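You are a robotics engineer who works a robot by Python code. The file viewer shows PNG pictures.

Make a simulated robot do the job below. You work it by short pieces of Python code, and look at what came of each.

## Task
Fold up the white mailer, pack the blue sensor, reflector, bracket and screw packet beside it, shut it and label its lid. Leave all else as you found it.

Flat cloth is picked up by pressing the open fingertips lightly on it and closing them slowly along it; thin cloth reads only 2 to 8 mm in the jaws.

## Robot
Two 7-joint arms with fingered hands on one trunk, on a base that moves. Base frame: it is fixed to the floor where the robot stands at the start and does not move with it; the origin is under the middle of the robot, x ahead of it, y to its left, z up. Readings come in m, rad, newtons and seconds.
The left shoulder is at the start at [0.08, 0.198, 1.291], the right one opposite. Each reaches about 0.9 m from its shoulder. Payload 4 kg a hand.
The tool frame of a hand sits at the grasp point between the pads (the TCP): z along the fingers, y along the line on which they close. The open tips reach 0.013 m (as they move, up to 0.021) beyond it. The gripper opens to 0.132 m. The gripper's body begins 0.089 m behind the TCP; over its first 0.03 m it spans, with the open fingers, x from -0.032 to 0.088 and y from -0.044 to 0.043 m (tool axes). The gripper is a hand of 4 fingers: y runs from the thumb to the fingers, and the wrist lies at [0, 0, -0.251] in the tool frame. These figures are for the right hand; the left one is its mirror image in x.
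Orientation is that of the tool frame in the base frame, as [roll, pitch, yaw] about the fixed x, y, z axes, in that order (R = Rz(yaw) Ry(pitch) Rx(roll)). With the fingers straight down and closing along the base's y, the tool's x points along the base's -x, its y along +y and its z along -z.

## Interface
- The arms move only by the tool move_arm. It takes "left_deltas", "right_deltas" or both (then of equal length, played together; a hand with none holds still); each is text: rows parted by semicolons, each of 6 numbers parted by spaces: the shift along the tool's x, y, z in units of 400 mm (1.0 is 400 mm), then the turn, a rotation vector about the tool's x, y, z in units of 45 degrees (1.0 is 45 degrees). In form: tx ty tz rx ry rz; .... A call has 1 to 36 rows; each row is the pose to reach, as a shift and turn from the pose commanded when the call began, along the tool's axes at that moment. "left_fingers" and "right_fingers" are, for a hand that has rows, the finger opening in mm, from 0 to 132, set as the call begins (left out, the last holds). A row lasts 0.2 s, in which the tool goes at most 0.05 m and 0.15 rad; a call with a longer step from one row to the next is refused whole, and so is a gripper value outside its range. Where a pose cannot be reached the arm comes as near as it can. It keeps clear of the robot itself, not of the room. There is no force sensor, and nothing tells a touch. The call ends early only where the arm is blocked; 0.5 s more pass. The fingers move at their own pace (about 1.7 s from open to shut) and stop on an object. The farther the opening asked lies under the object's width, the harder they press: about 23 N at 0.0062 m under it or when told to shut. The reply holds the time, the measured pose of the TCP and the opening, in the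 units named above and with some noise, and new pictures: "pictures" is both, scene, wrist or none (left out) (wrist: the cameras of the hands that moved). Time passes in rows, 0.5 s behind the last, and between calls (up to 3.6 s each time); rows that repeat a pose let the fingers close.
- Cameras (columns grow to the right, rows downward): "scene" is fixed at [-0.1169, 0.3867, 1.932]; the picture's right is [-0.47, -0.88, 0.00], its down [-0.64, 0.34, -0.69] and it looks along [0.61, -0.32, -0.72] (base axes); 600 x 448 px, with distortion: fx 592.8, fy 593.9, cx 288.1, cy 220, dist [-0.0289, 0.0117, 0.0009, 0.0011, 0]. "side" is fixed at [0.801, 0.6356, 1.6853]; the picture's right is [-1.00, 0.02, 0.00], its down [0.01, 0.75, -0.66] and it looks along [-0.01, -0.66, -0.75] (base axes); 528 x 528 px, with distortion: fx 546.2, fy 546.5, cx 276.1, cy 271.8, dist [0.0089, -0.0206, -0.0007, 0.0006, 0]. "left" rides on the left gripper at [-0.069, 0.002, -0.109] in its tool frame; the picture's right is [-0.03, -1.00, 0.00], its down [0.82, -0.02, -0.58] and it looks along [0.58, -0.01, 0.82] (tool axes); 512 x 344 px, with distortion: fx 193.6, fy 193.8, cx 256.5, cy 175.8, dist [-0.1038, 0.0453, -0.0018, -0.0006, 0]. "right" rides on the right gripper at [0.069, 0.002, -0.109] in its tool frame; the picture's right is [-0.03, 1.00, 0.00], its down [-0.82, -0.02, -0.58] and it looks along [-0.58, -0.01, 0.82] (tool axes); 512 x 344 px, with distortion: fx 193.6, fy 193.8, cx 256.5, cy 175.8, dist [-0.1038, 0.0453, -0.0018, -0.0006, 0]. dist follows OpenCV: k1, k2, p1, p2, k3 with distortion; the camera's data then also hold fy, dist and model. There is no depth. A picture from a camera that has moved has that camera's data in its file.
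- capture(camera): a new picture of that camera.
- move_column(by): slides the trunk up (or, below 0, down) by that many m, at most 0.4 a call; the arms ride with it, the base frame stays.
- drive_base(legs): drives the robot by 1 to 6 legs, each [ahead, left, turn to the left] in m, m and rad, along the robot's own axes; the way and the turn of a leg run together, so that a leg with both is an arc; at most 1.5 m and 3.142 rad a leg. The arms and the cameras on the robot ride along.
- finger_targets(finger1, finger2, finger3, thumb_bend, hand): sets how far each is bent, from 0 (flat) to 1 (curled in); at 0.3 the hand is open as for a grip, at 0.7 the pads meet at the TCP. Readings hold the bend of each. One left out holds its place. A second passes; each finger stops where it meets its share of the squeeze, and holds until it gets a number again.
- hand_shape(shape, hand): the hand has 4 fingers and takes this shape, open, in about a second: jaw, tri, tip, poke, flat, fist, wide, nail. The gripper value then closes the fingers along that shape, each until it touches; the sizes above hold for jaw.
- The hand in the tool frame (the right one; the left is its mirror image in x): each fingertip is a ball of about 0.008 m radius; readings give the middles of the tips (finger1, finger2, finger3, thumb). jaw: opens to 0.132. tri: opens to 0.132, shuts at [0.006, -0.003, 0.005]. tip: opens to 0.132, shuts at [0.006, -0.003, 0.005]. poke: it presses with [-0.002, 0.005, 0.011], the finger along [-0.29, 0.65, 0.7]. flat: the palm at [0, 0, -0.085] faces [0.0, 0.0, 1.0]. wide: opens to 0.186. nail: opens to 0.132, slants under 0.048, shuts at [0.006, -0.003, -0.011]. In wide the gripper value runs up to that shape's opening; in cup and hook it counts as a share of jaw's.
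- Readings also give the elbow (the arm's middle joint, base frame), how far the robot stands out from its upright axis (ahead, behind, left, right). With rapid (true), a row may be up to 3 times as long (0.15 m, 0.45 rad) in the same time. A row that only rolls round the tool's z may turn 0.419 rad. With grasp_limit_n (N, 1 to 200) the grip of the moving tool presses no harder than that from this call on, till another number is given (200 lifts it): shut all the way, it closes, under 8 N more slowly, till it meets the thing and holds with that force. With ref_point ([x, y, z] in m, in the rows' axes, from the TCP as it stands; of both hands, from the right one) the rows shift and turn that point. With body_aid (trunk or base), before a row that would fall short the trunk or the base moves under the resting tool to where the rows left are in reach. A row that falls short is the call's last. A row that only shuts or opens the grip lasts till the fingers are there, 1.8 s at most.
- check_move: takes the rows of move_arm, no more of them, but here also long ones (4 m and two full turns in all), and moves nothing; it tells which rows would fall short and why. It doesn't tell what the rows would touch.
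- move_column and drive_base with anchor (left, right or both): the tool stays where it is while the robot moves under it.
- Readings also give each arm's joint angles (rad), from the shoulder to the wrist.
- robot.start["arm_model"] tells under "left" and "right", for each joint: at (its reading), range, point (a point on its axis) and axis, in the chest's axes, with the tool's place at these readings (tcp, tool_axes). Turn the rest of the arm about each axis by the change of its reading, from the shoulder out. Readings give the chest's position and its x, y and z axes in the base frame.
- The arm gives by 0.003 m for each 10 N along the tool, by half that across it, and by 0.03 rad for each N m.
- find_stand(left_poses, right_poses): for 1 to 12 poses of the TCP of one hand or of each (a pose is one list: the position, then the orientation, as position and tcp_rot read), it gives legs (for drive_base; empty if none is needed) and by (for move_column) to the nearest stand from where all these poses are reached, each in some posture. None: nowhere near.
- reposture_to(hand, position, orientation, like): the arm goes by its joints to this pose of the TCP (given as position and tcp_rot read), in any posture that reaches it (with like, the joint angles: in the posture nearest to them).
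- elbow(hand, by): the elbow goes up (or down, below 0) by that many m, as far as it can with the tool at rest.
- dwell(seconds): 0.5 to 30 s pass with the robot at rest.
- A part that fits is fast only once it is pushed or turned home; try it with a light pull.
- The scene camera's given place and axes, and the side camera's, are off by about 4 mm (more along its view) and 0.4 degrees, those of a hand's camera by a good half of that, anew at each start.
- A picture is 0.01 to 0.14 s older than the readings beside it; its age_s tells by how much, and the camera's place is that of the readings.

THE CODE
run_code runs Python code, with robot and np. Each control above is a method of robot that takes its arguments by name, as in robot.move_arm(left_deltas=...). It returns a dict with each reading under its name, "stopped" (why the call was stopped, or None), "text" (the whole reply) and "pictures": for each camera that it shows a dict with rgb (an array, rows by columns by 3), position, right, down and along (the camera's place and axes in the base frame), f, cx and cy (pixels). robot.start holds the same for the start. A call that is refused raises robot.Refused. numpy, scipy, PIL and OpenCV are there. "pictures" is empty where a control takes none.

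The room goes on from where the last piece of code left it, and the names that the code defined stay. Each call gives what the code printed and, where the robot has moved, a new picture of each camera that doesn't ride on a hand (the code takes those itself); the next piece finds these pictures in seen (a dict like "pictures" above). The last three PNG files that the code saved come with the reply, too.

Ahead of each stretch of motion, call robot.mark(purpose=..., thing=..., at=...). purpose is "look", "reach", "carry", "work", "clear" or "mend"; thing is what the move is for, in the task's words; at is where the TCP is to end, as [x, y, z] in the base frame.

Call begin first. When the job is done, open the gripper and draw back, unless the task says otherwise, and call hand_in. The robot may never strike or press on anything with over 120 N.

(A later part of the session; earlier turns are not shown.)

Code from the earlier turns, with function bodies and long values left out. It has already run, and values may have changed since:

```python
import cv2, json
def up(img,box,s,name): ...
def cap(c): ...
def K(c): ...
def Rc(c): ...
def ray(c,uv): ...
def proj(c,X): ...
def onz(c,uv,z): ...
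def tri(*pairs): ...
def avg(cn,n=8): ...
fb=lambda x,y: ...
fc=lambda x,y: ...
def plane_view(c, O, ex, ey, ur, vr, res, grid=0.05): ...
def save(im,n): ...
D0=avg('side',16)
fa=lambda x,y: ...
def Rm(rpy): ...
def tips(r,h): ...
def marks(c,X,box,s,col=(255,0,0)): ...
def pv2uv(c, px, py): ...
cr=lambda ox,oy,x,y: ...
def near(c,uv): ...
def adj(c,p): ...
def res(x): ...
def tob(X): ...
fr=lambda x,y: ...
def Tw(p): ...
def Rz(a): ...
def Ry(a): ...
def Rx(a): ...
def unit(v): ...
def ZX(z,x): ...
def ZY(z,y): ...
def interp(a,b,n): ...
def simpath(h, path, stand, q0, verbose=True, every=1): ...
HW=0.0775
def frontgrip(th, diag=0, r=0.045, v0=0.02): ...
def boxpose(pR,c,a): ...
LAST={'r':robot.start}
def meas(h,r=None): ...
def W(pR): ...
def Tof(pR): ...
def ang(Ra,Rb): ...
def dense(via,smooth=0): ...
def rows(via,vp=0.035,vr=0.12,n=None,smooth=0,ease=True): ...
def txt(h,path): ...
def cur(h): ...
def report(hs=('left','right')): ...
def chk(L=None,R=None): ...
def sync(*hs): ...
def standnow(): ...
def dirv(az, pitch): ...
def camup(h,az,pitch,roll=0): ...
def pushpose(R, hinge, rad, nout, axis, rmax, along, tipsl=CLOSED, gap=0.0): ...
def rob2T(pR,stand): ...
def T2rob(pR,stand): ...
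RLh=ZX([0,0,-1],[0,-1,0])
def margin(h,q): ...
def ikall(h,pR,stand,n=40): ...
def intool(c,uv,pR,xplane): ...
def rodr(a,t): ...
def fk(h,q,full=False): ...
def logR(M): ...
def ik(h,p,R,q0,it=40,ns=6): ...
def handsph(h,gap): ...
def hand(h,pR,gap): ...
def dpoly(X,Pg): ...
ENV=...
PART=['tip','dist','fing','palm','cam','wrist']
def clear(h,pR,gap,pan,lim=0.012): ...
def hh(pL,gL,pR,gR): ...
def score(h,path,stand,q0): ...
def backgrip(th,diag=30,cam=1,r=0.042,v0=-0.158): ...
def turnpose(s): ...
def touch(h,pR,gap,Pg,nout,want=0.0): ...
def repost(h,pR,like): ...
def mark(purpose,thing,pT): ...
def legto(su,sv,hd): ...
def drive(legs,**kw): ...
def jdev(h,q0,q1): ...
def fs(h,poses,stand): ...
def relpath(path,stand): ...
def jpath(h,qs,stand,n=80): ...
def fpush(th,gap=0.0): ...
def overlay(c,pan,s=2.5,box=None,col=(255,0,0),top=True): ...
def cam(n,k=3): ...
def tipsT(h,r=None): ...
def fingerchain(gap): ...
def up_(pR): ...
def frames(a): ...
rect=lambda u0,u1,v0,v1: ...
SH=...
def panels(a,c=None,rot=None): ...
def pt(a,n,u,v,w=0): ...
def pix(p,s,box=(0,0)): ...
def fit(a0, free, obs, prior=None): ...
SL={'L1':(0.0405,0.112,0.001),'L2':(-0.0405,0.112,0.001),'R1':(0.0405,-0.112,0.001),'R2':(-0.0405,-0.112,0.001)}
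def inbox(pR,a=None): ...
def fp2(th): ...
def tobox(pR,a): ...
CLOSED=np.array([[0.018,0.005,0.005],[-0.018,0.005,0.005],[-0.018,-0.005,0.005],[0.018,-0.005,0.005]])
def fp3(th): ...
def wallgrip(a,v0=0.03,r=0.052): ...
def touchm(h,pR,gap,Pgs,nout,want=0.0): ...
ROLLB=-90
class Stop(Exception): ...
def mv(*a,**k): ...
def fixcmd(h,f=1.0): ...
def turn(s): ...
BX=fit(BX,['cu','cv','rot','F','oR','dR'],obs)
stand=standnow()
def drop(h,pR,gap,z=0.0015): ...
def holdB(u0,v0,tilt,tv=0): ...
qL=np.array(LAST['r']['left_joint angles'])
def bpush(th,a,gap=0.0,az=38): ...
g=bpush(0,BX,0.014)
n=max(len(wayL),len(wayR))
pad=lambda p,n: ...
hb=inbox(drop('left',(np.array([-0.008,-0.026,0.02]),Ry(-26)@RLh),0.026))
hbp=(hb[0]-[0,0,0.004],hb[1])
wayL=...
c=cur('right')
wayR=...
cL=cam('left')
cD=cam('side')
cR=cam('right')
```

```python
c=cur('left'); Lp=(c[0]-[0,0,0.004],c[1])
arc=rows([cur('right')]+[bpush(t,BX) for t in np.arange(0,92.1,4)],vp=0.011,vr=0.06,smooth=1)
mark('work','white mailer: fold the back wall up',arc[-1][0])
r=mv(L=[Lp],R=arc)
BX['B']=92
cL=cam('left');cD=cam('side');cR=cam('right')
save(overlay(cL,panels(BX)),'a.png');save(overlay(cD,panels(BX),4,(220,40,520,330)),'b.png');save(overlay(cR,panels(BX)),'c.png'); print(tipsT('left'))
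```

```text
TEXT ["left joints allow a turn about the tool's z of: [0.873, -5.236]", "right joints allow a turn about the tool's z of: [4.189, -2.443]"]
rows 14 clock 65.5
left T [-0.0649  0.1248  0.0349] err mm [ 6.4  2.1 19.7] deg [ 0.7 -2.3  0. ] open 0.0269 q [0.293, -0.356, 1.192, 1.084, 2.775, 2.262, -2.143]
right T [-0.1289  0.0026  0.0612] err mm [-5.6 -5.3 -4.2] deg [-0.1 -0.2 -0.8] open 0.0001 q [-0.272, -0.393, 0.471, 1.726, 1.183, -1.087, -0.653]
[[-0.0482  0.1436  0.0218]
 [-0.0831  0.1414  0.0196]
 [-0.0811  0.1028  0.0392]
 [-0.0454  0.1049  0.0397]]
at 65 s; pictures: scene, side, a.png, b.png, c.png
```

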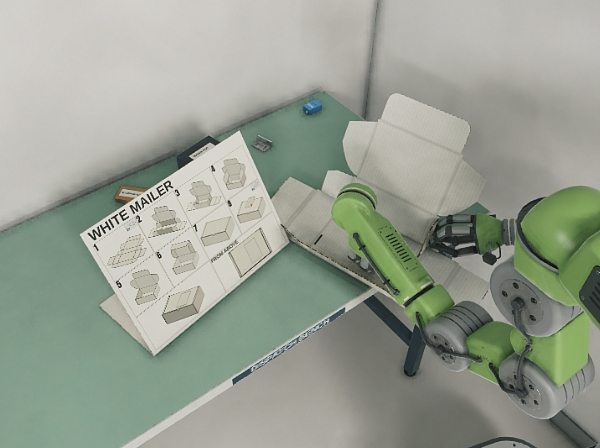

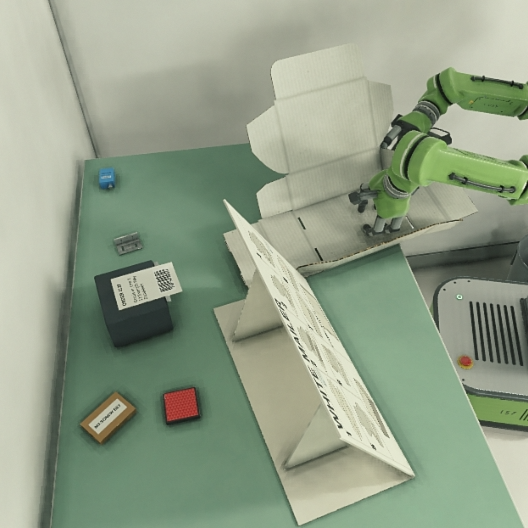

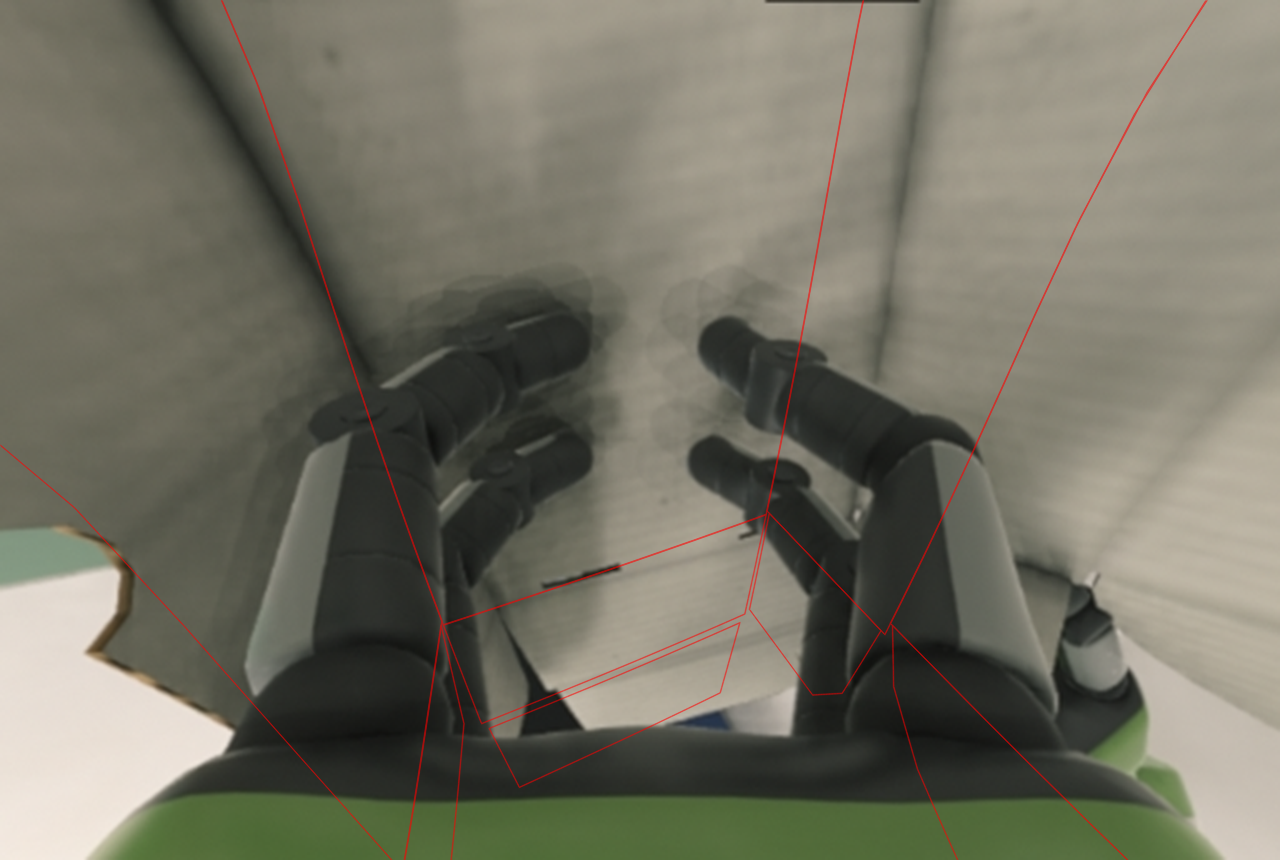

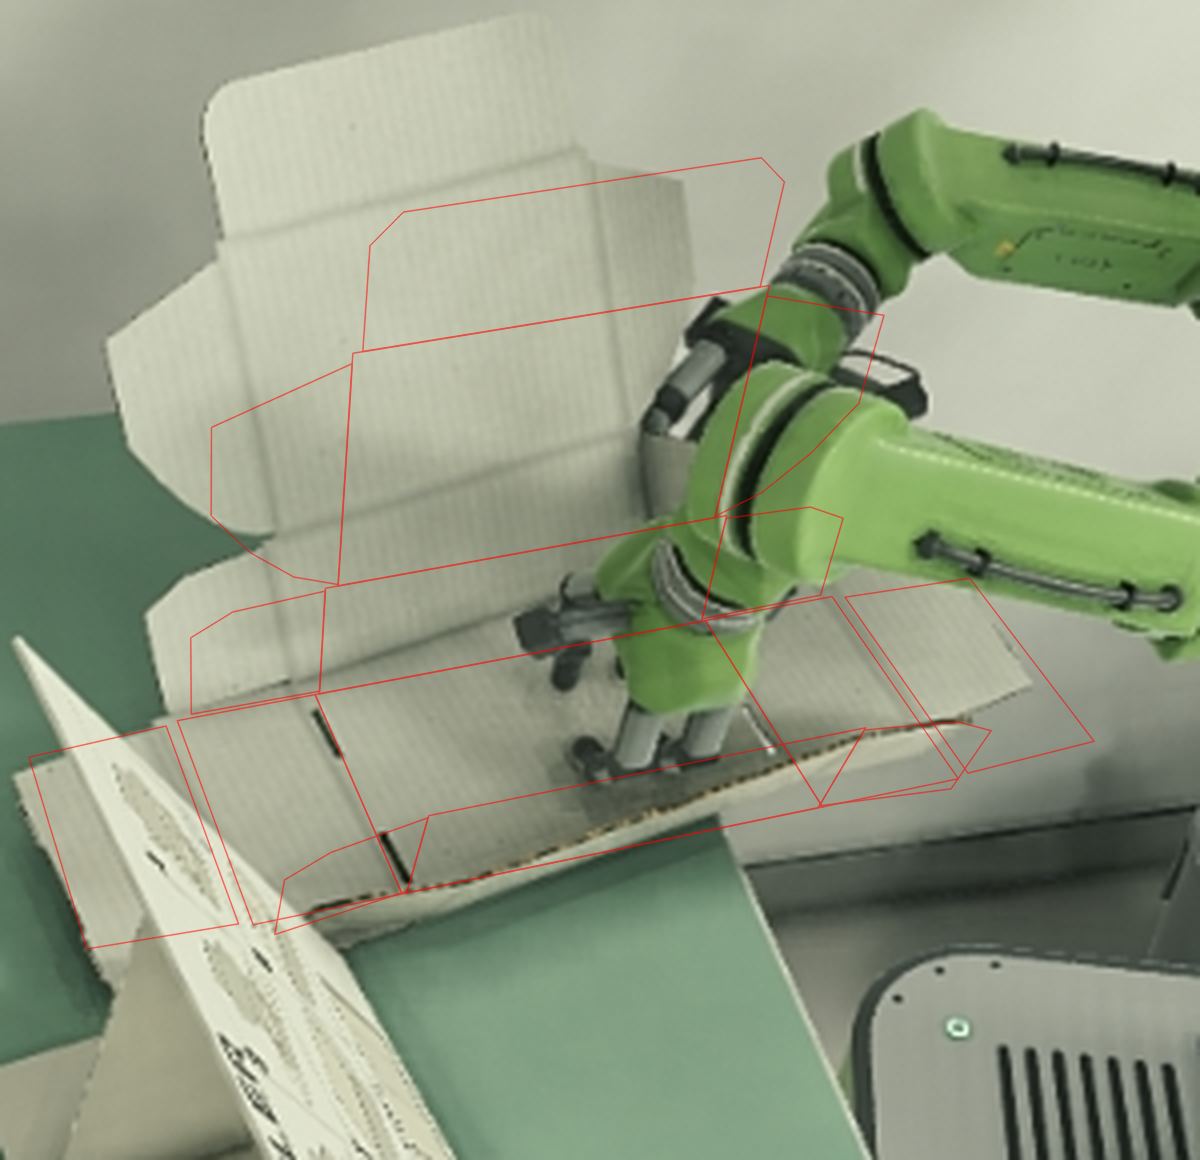

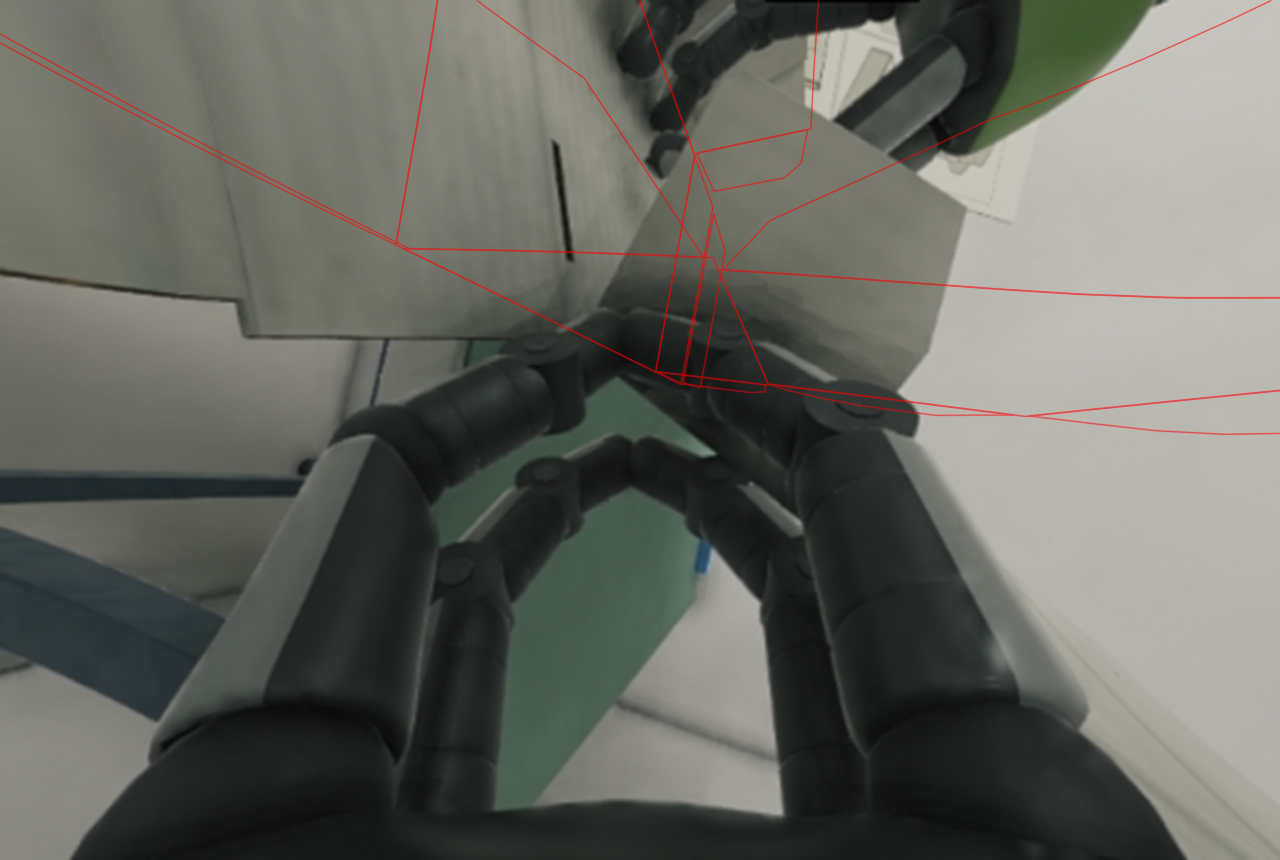

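```python
b4=(220,40)
obs=[(cL,pix((581,575),2.5),'base',SL['R2']),(cD,pix((327,734),4,b4),'base',SL['L1']),(cD,pix((396,857),4,b4),'base',SL['L2']),(cD,pix((759,729),4,b4),'base',SL['R2']),
(cR,pix((563,201),2.5),'base',SL['R1']),(cD,pix((14,776),4,b4),'iL',(0.071,0.281)),(cD,pix((1032,684),4,b4),'iR',(-0.071,-0.281)),(cR,pix((245,336),2.5),'oR',(0.0775,-0.197)),
(cD,pix((107,342),4,b4),'dL',(0.274,0.178)),(cD,pix((218,242),4,b4),'lid',(0.304,0.108)),(cD,pix((583,147),4,b4),'lid',(0.304,-0.108)),(cD,pix((275,535),4,b4),'B',(0.156,0.11)),(cD,pix((145,613),4,b4),'eBL',(0.138,0.189)),
(cR,pix((965,208),2.5),'eBR',(0.138,-0.189)),(cR,pix((930,350),2.5),'eBR',(0.151,-0.166)),(cD,pix((683,181),4,b4),'dR',(0.274,-0.178))]
BT=fit({**BX,'B':35,'ry':-15,'eBR':40},['cu','cv','rot','dz','rx','ry','B','lid','eBR','dR'],obs)
save(overlay(cD,panels(BT),4,(220,40,520,330)),'b.png');save(overlay(cR,panels(BT)),'c.png')
print(clear('right',Tof(meas('right')),0,panels(BT)))
Fb=frames(BT)['B']; print((tipsT('right')-Fb[1])@Fb[0])
print(min(dpoly(panels(BT)[k],ENV['board']).min() for k in ('eFL','oL','iL','F')))
```

```text
{'cu': (-0.0332, 0.0008), 'cv': (0.1202, 0.0014), 'rot': (-75.9985, 0.45), 'dz': (0.0186, 0.0014), 'rx': (0.9478, 0.4781), 'ry': (-14.2338, 0.9001), 'B': (47.7589, 1.0949), 'lid': (-3.7856, 1.644), 'eBR': (80.4384, 6.2314), 'dR': (-14.6122, 3.0893)} rms 0.49 max 1.38
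['base/tip 9', 'B/dist -2', 'lid/fing 9', 'eBR/tip -7', 'dR/fing -3', 'oR/fing 3']
[[ 0.099  -0.1238  0.0146]
 [ 0.1153 -0.1077 -0.0142]
 [ 0.1072 -0.1099 -0.019 ]
 [ 0.0921 -0.1258  0.0089]]
0.005341656084323104
at 65 s; pictures: b.png, c.png
```

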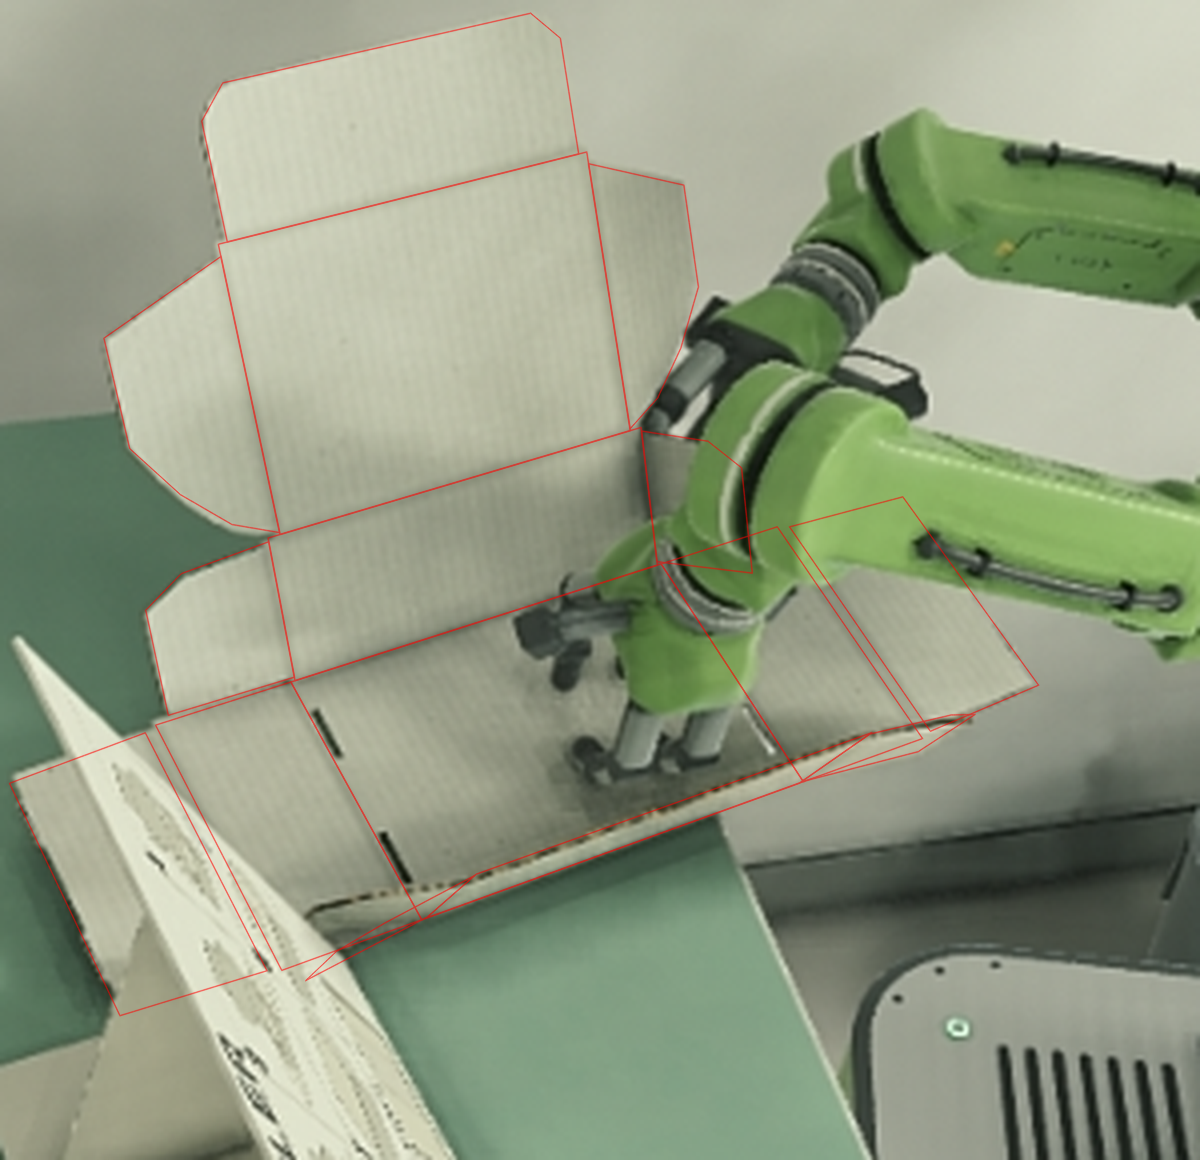

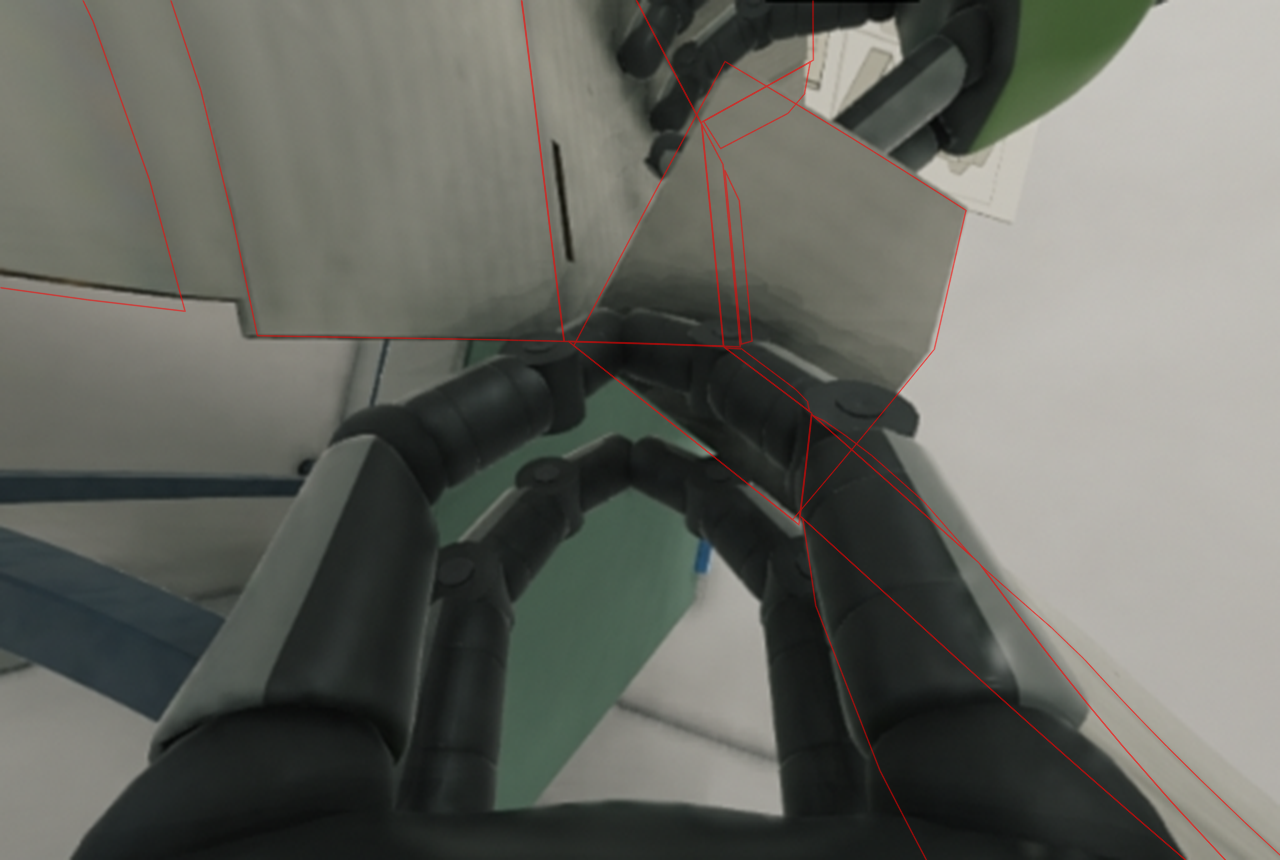

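```python
c=cur('right'); tg=(np.array([-0.135,-0.022,0.012]),bpush(50,BX)[1])
mark('mend','white mailer: let the base back down',tg[0])
r=mv(R=rows([c,(np.array([-0.130,-0.008,0.04]),bpush(75,BX)[1]),tg],vp=0.012,vr=0.06,smooth=2)); report(['left'])
BX.update(cu=-0.033,cv=0.118,rot=-77,B=40,eBR=50)
cL=cam('left');cD=cam('side');cR=cam('right');cS=cam('scene')
save(overlay(cL,panels(BX)),'a.png');save(overlay(cD,panels(BX),4,(220,40,520,330)),'b.png');save(overlay(cR,panels(BX)),'c.png'); print(tipsT('left'))
```

```text
TEXT ["right joints allow a turn about the tool's z of: [4.712, -1.745]"]
rows 7 clock 67.4
right T [-0.1357 -0.0243  0.0152] err mm [-0.7 -2.3  3.2] deg [ 0.1 -0.3 -0.3] open 0.0001 q [-0.127, -0.293, 0.225, 1.56, 1.765, -1.025, -1.309]
left T [-0.0679  0.1232  0.0249] err mm [3.4 0.5 9.7] deg [ 0.2 -0.7 -0.1] open 0.0273 q [0.293, -0.347, 1.175, 1.066, 2.786, 2.258, -2.145]
[[-0.0506  0.1439  0.0091]
 [-0.0861  0.1415  0.0093]
 [-0.0841  0.1013  0.0298]
 [-0.0484  0.1034  0.0293]]
at 67 s; pictures: scene, side, a.png, b.png, c.png
```

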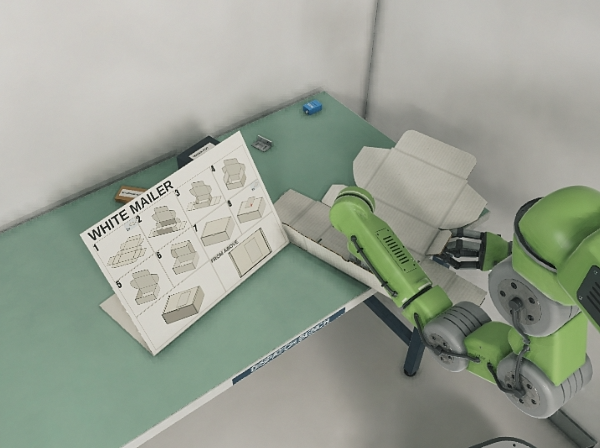

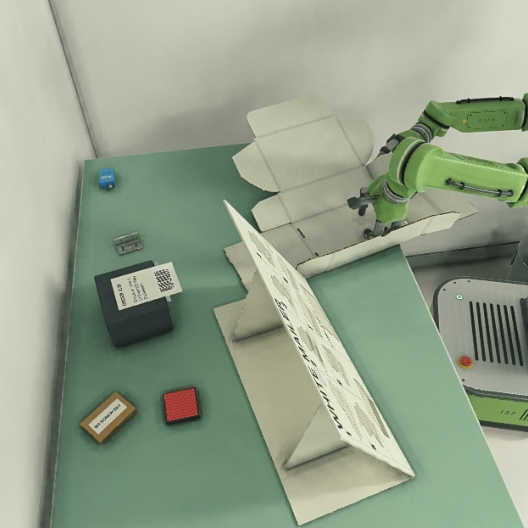

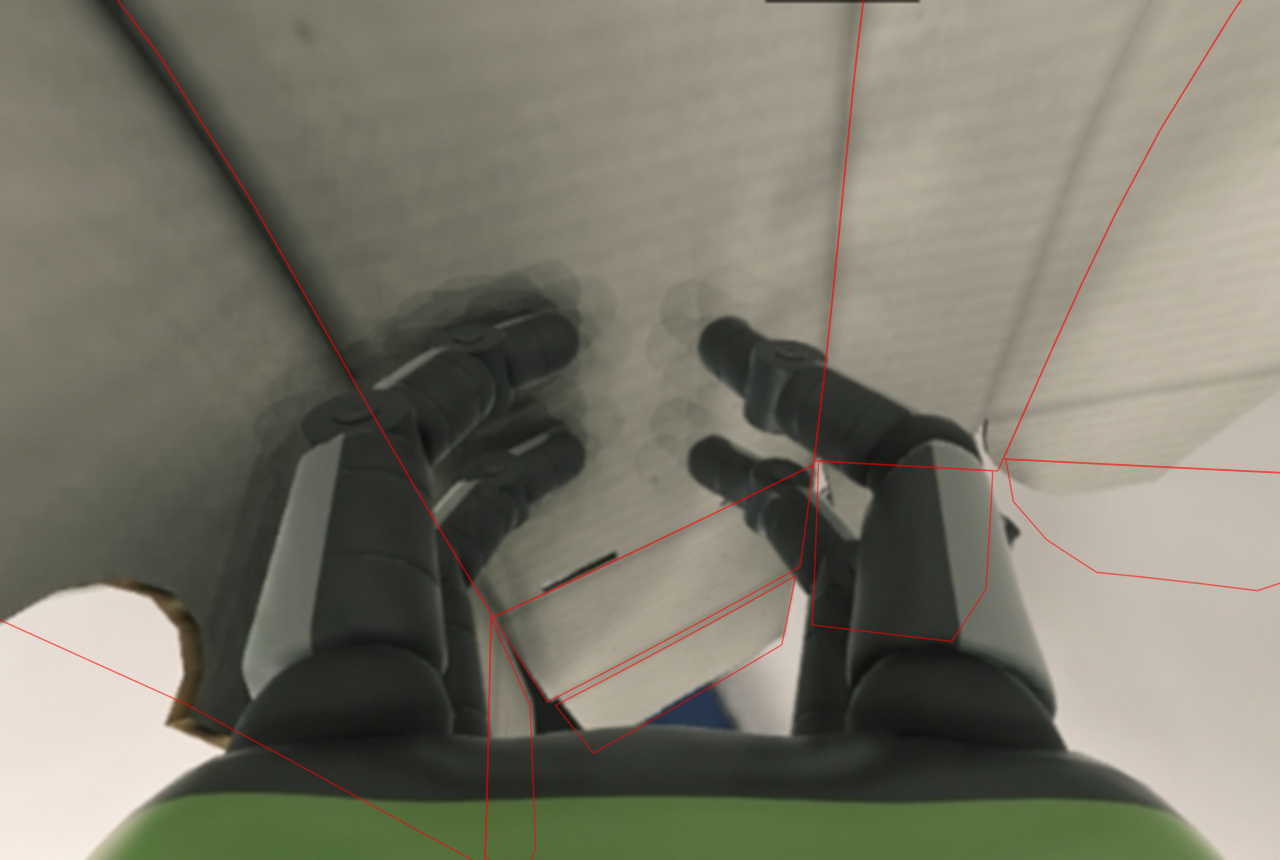

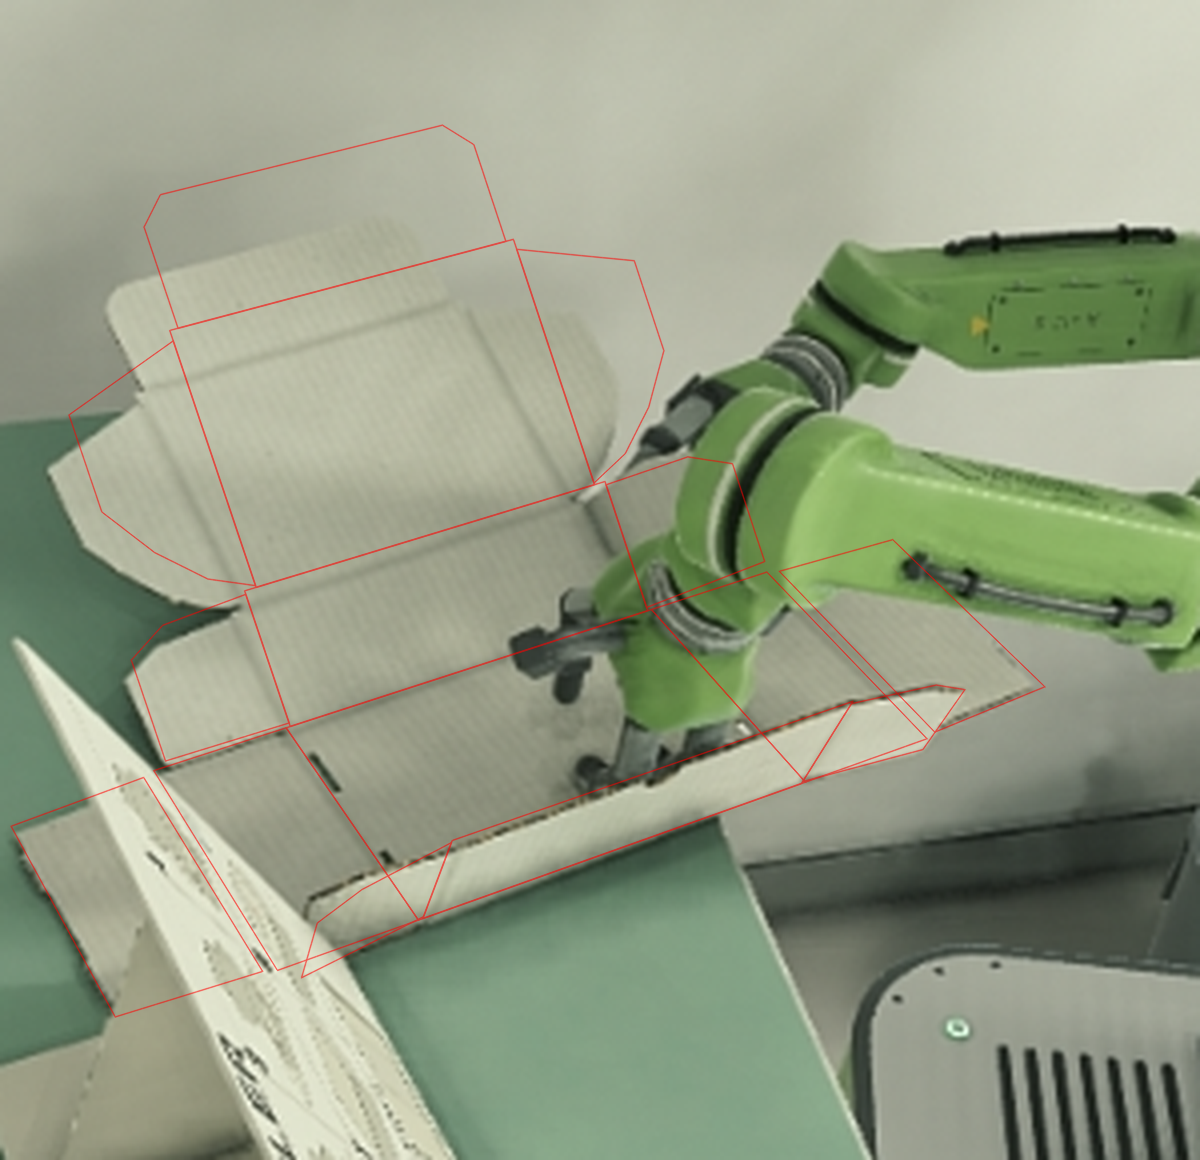

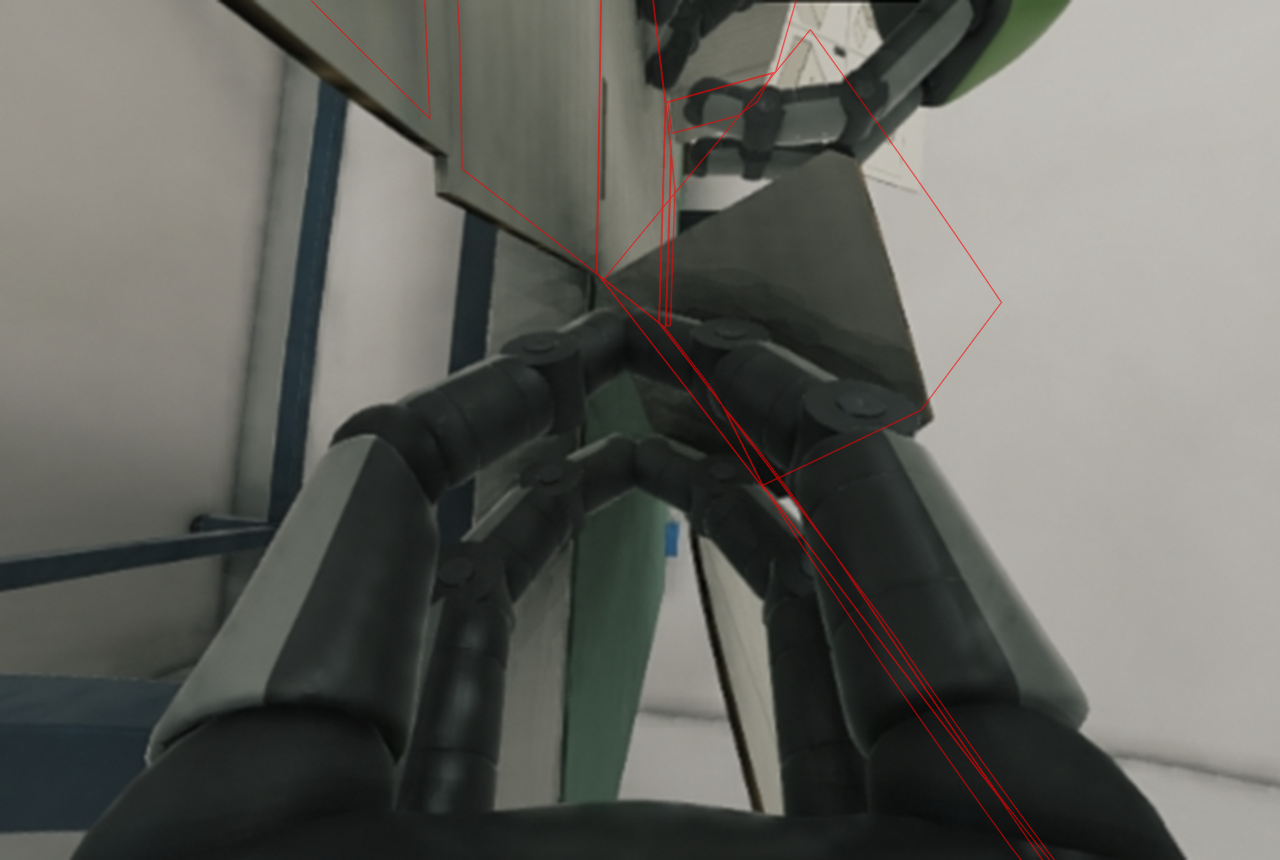

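```python
print(LAST['r']['chest position'],LAST['r']['robot x, y, heading'],LAST['r']['chest axes'])
obs=[(cL,pix((580,573),2.5),'base',SL['R2']),(cD,pix((325,773),4,b4),'base',SL['L1']),(cR,pix((604,140),2.5),'base',SL['R1']),
(cD,pix((12,832),4,b4),'iL',(0.071,0.281)),(cD,pix((1042,688),4,b4),'iR',(-0.071,-0.281)),(cR,pix((438,193),2.5),'oR',(0.0775,-0.197)),
(cD,pix((47,472),4,b4),'dL',(0.274,0.178)),(cD,pix((145,392),4,b4),'lid',(0.304,0.108)),(cD,pix((455,298),4,b4),'lid',(0.304,-0.108)),(cD,pix((240,607),4,b4),'B',(0.156,0.11)),(cD,pix((124,683),4,b4),'eBL',(0.138,0.189)),
(cR,pix((932,417),2.5),'eBR',(0.138,-0.189)),(cR,pix((858,158),2.5),'eBR',(0.087,-0.189)),(cD,pix((580,498),4,b4),'B',(0.156,-0.112)),(cD,pix((572,313),4,b4),'dR',(0.274,-0.178)),(cD,pix((309,902),4,b4),'eFL',(-0.138,0.189)),(cD,pix((852,703),4,b4),'F',(-0.156,-0.115))]
BX=fit({**BX,'B':28,'eBR':30},['cu','cv','rot','B','lid','eBR','dR','oR','F','eFL'],obs)
print(clear('right',Tof(meas('right')),0,panels(BX)))
Dn=avg('side',6)
save(np.hstack([marks(D0,[],(200,180,430,528),3),marks(Dn,[],(200,180,430,528),3)]),'a.png')
d=np.abs(Dn['rgb'].astype(int)-D0['rgb']).sum(2).clip(0,255).astype(np.uint8); save(cv2.resize(d[180:528,60:440],None,fx=3,fy=3),'b.png')
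```

```text
[0.0496, -0.339, 1.286] [0.0484, -0.3404, -0.169] [[0.9863, -0.1652, 0.0001], [0.1652, 0.9863, 0.0002], [-0.0001, -0.0002, 1.0]]
{'cu': (-0.0328, 0.0007), 'cv': (0.121, 0.0007), 'rot': (-75.5498, 0.2108), 'B': (24.847, 0.8955), 'lid': (-3.1228, 1.6468), 'eBR': (49.8766, 2.0691), 'dR': (-6.7637, 3.0035), 'oR': (-2.2649, 0.7302), 'F': (75.7108, 1.6775), 'eFL': (6.9678, 2.2363)} rms 0.68 max 1.87
['B/tip -1', 'eBR/tip -2', 'oR/tip 12', 'table/tip 4', 'tfront/tip 4']
at 67 s; pictures: a.png, b.png
```

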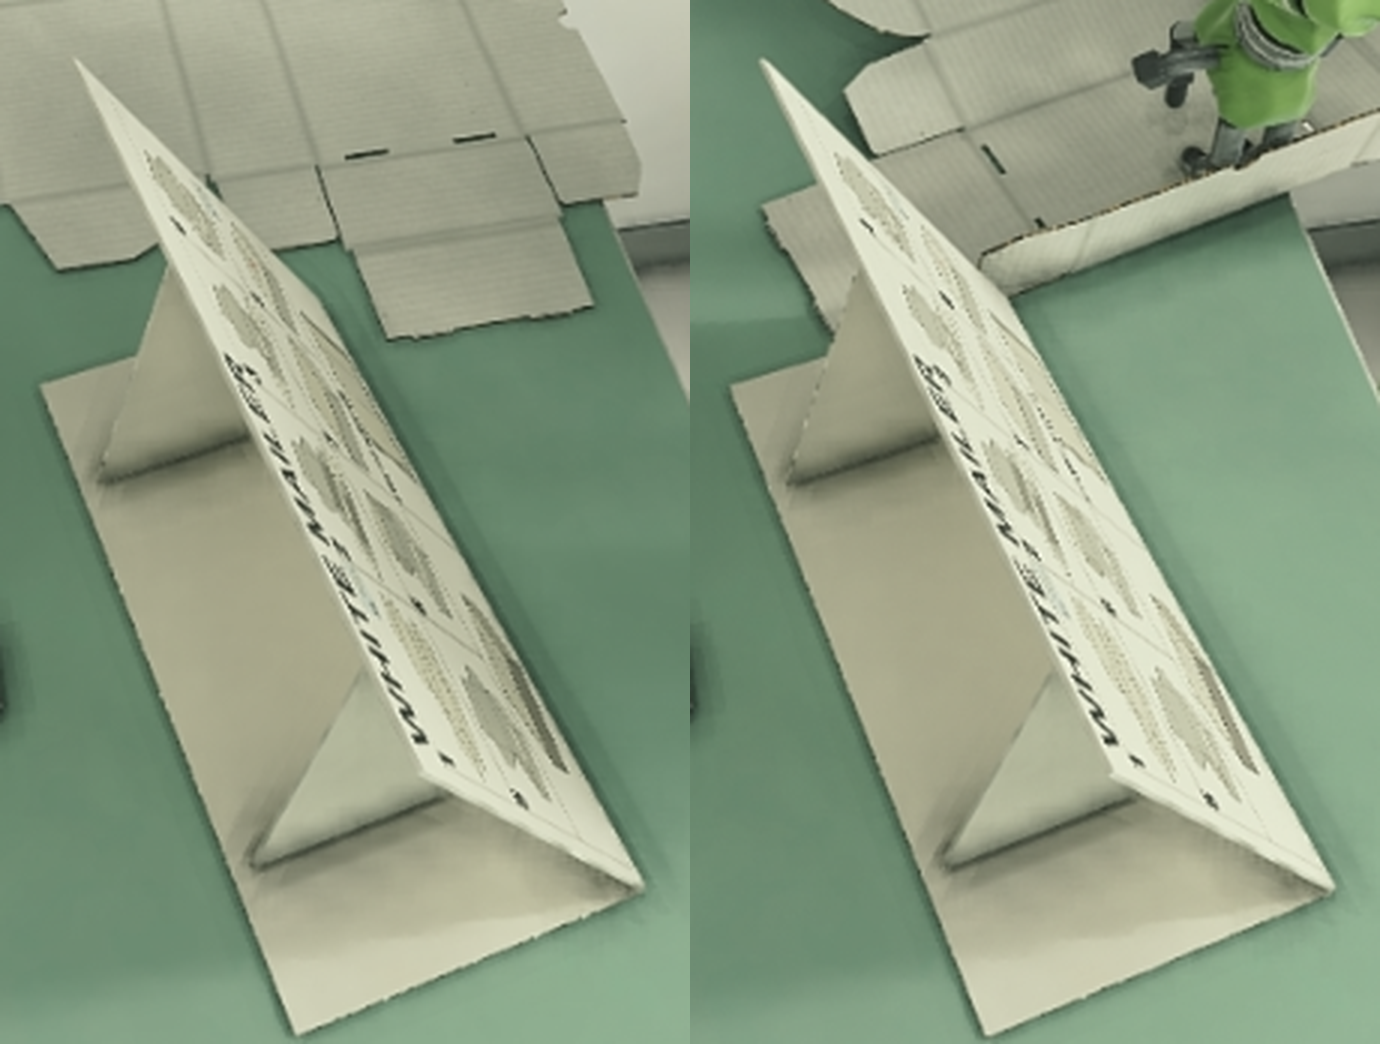

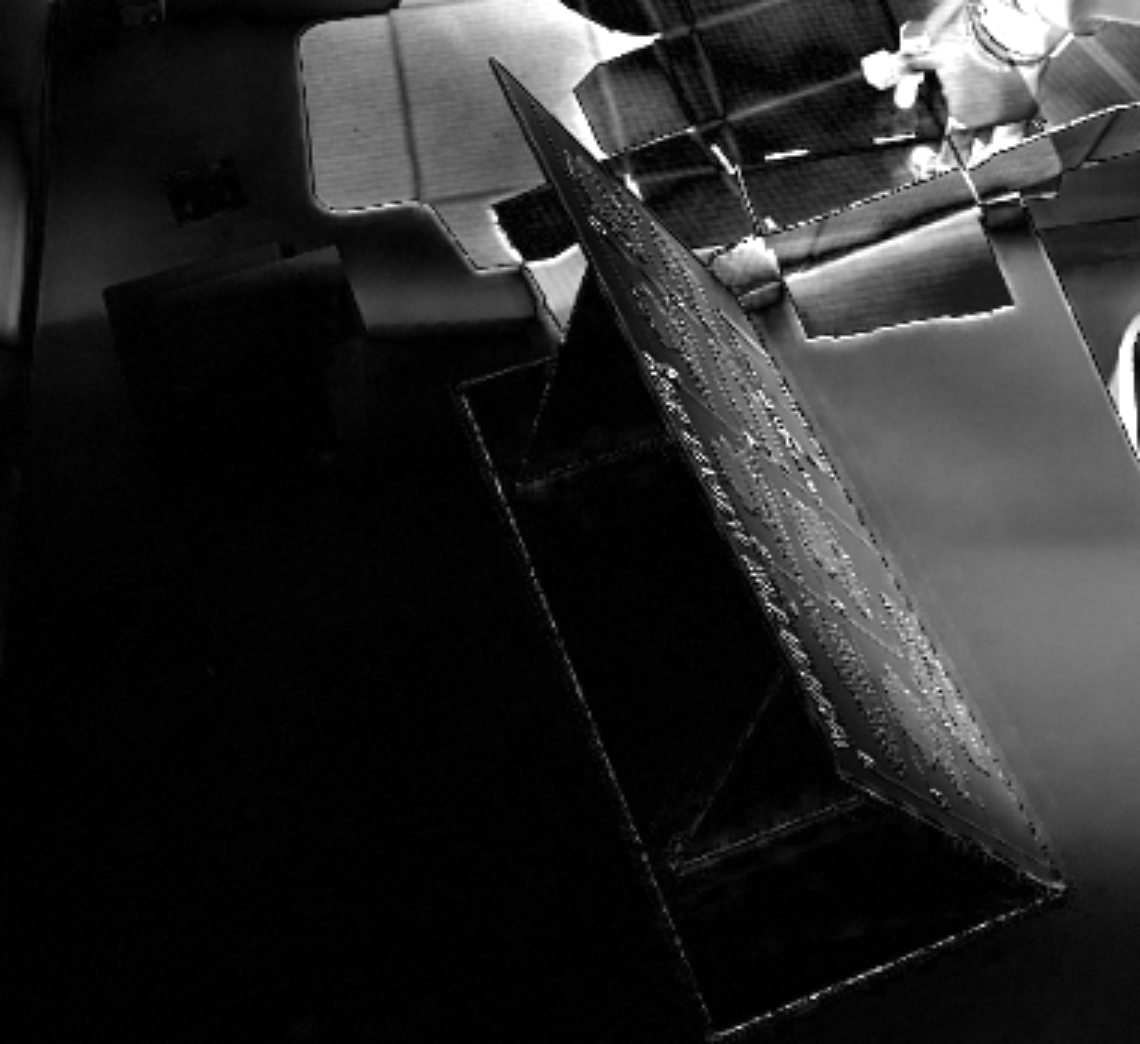

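```python
cs=cam('scene',4); cd=cam('side',4); cl=cam('left',3); cr=cam('right',3)
save(overlay(cs,panels(BX),2.0),'a.png'); save(overlay(cd,panels(BX),2.0),'b.png')
save(np.vstack([overlay(cl,panels(BX),2.0),overlay(cr,panels(BX),2.0)]),'c.png')
print(SH); print(ENV.keys(), PART)
report()
```

```text
{'base': [(-0.0775, -0.1175), (0.0775, -0.1175), (0.0775, 0.1175), (-0.0775, 0.1175)], 'F': [(-0.156, -0.115), (-0.0775, -0.115), (-0.0775, 0.115), (-0.156, 0.115)], 'B': [(0.0775, -0.115), (0.156, -0.115), (0.156, 0.115), (0.0775, 0.115)], 'lid': [(0.156, -0.108), (0.304, -0.108), (0.304, 0.108), (0.156, 0.108)], 'tuck': [(0.304, -0.103), (0.362, -0.103), (0.377, -0.088), (0.377, 0.088), (0.362, 0.103), (0.304, 0.103)], 'eFL': [(-0.0795, 0.115), (-0.154, 0.115), (-0.151, 0.166), (-0.138, 0.189), (-0.0805, 0.189)], 'eBL': [(0.0795, 0.115), (0.154, 0.115), (0.151, 0.166), (0.138, 0.189), (0.0805, 0.189)], 'dL': [(0.157, 0.108), (0.298, 0.108), (0.274, 0.178), (0.219, 0.178), (0.19, 0.157), (0.168, 0.133)], 'oL': [(-0.0775, 0.1175), (0.0775, 0.1175), (0.0775, 0.197), (-0.0775, 0.197)], 'iL': [(-0.075, 0.204), (0.075, 0.204), (0.071, 0.282), (-0.071, 0.282)], 'eFR': [(-0.0795, -0.115), (-0.154, -0.115), (-0.151, -0.166), (-0.138, -0.189), (-0.0805, -0.189)], 'eBR': [(0.0795, -0.115), (0.154, -0.115), (0.151, -0.166), (0.138, -0.189), (0.0805, -0.189)], 'dR': [(0.157, -0.108), (0.298, -0.108), (0.274, -0.178), (0.219, -0.178), (0.19, -0.157), (0.168, -0.133)], 'oR': [(-0.0775, -0.1175), (0.0775, -0.1175), (0.0775, -0.197), (-0.0775, -0.197)], 'iR': [(-0.075, -0.204), (0.075, -0.204), (0.071, -0.282), (-0.071, -0.282)]}
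dict_keys(['table', 'tfront', 'board', 'wall', 'bwall']) ['tip', 'dist', 'fing', 'palm', 'cam', 'wrist']
left T [-0.0679  0.1232  0.0249] err mm [3.4 0.5 9.7] deg [ 0.2 -0.7 -0.1] open 0.0273 q [0.293, -0.347, 1.175, 1.066, 2.786, 2.258, -2.145]
right T [-0.1357 -0.0243  0.0152] err mm [-0.7 -2.3  3.2] deg [ 0.1 -0.3 -0.3] open 0.0001 q [-0.127, -0.293, 0.225, 1.56, 1.765, -1.025, -1.309]
at 67 s; pictures: a.png, b.png, c.png
```

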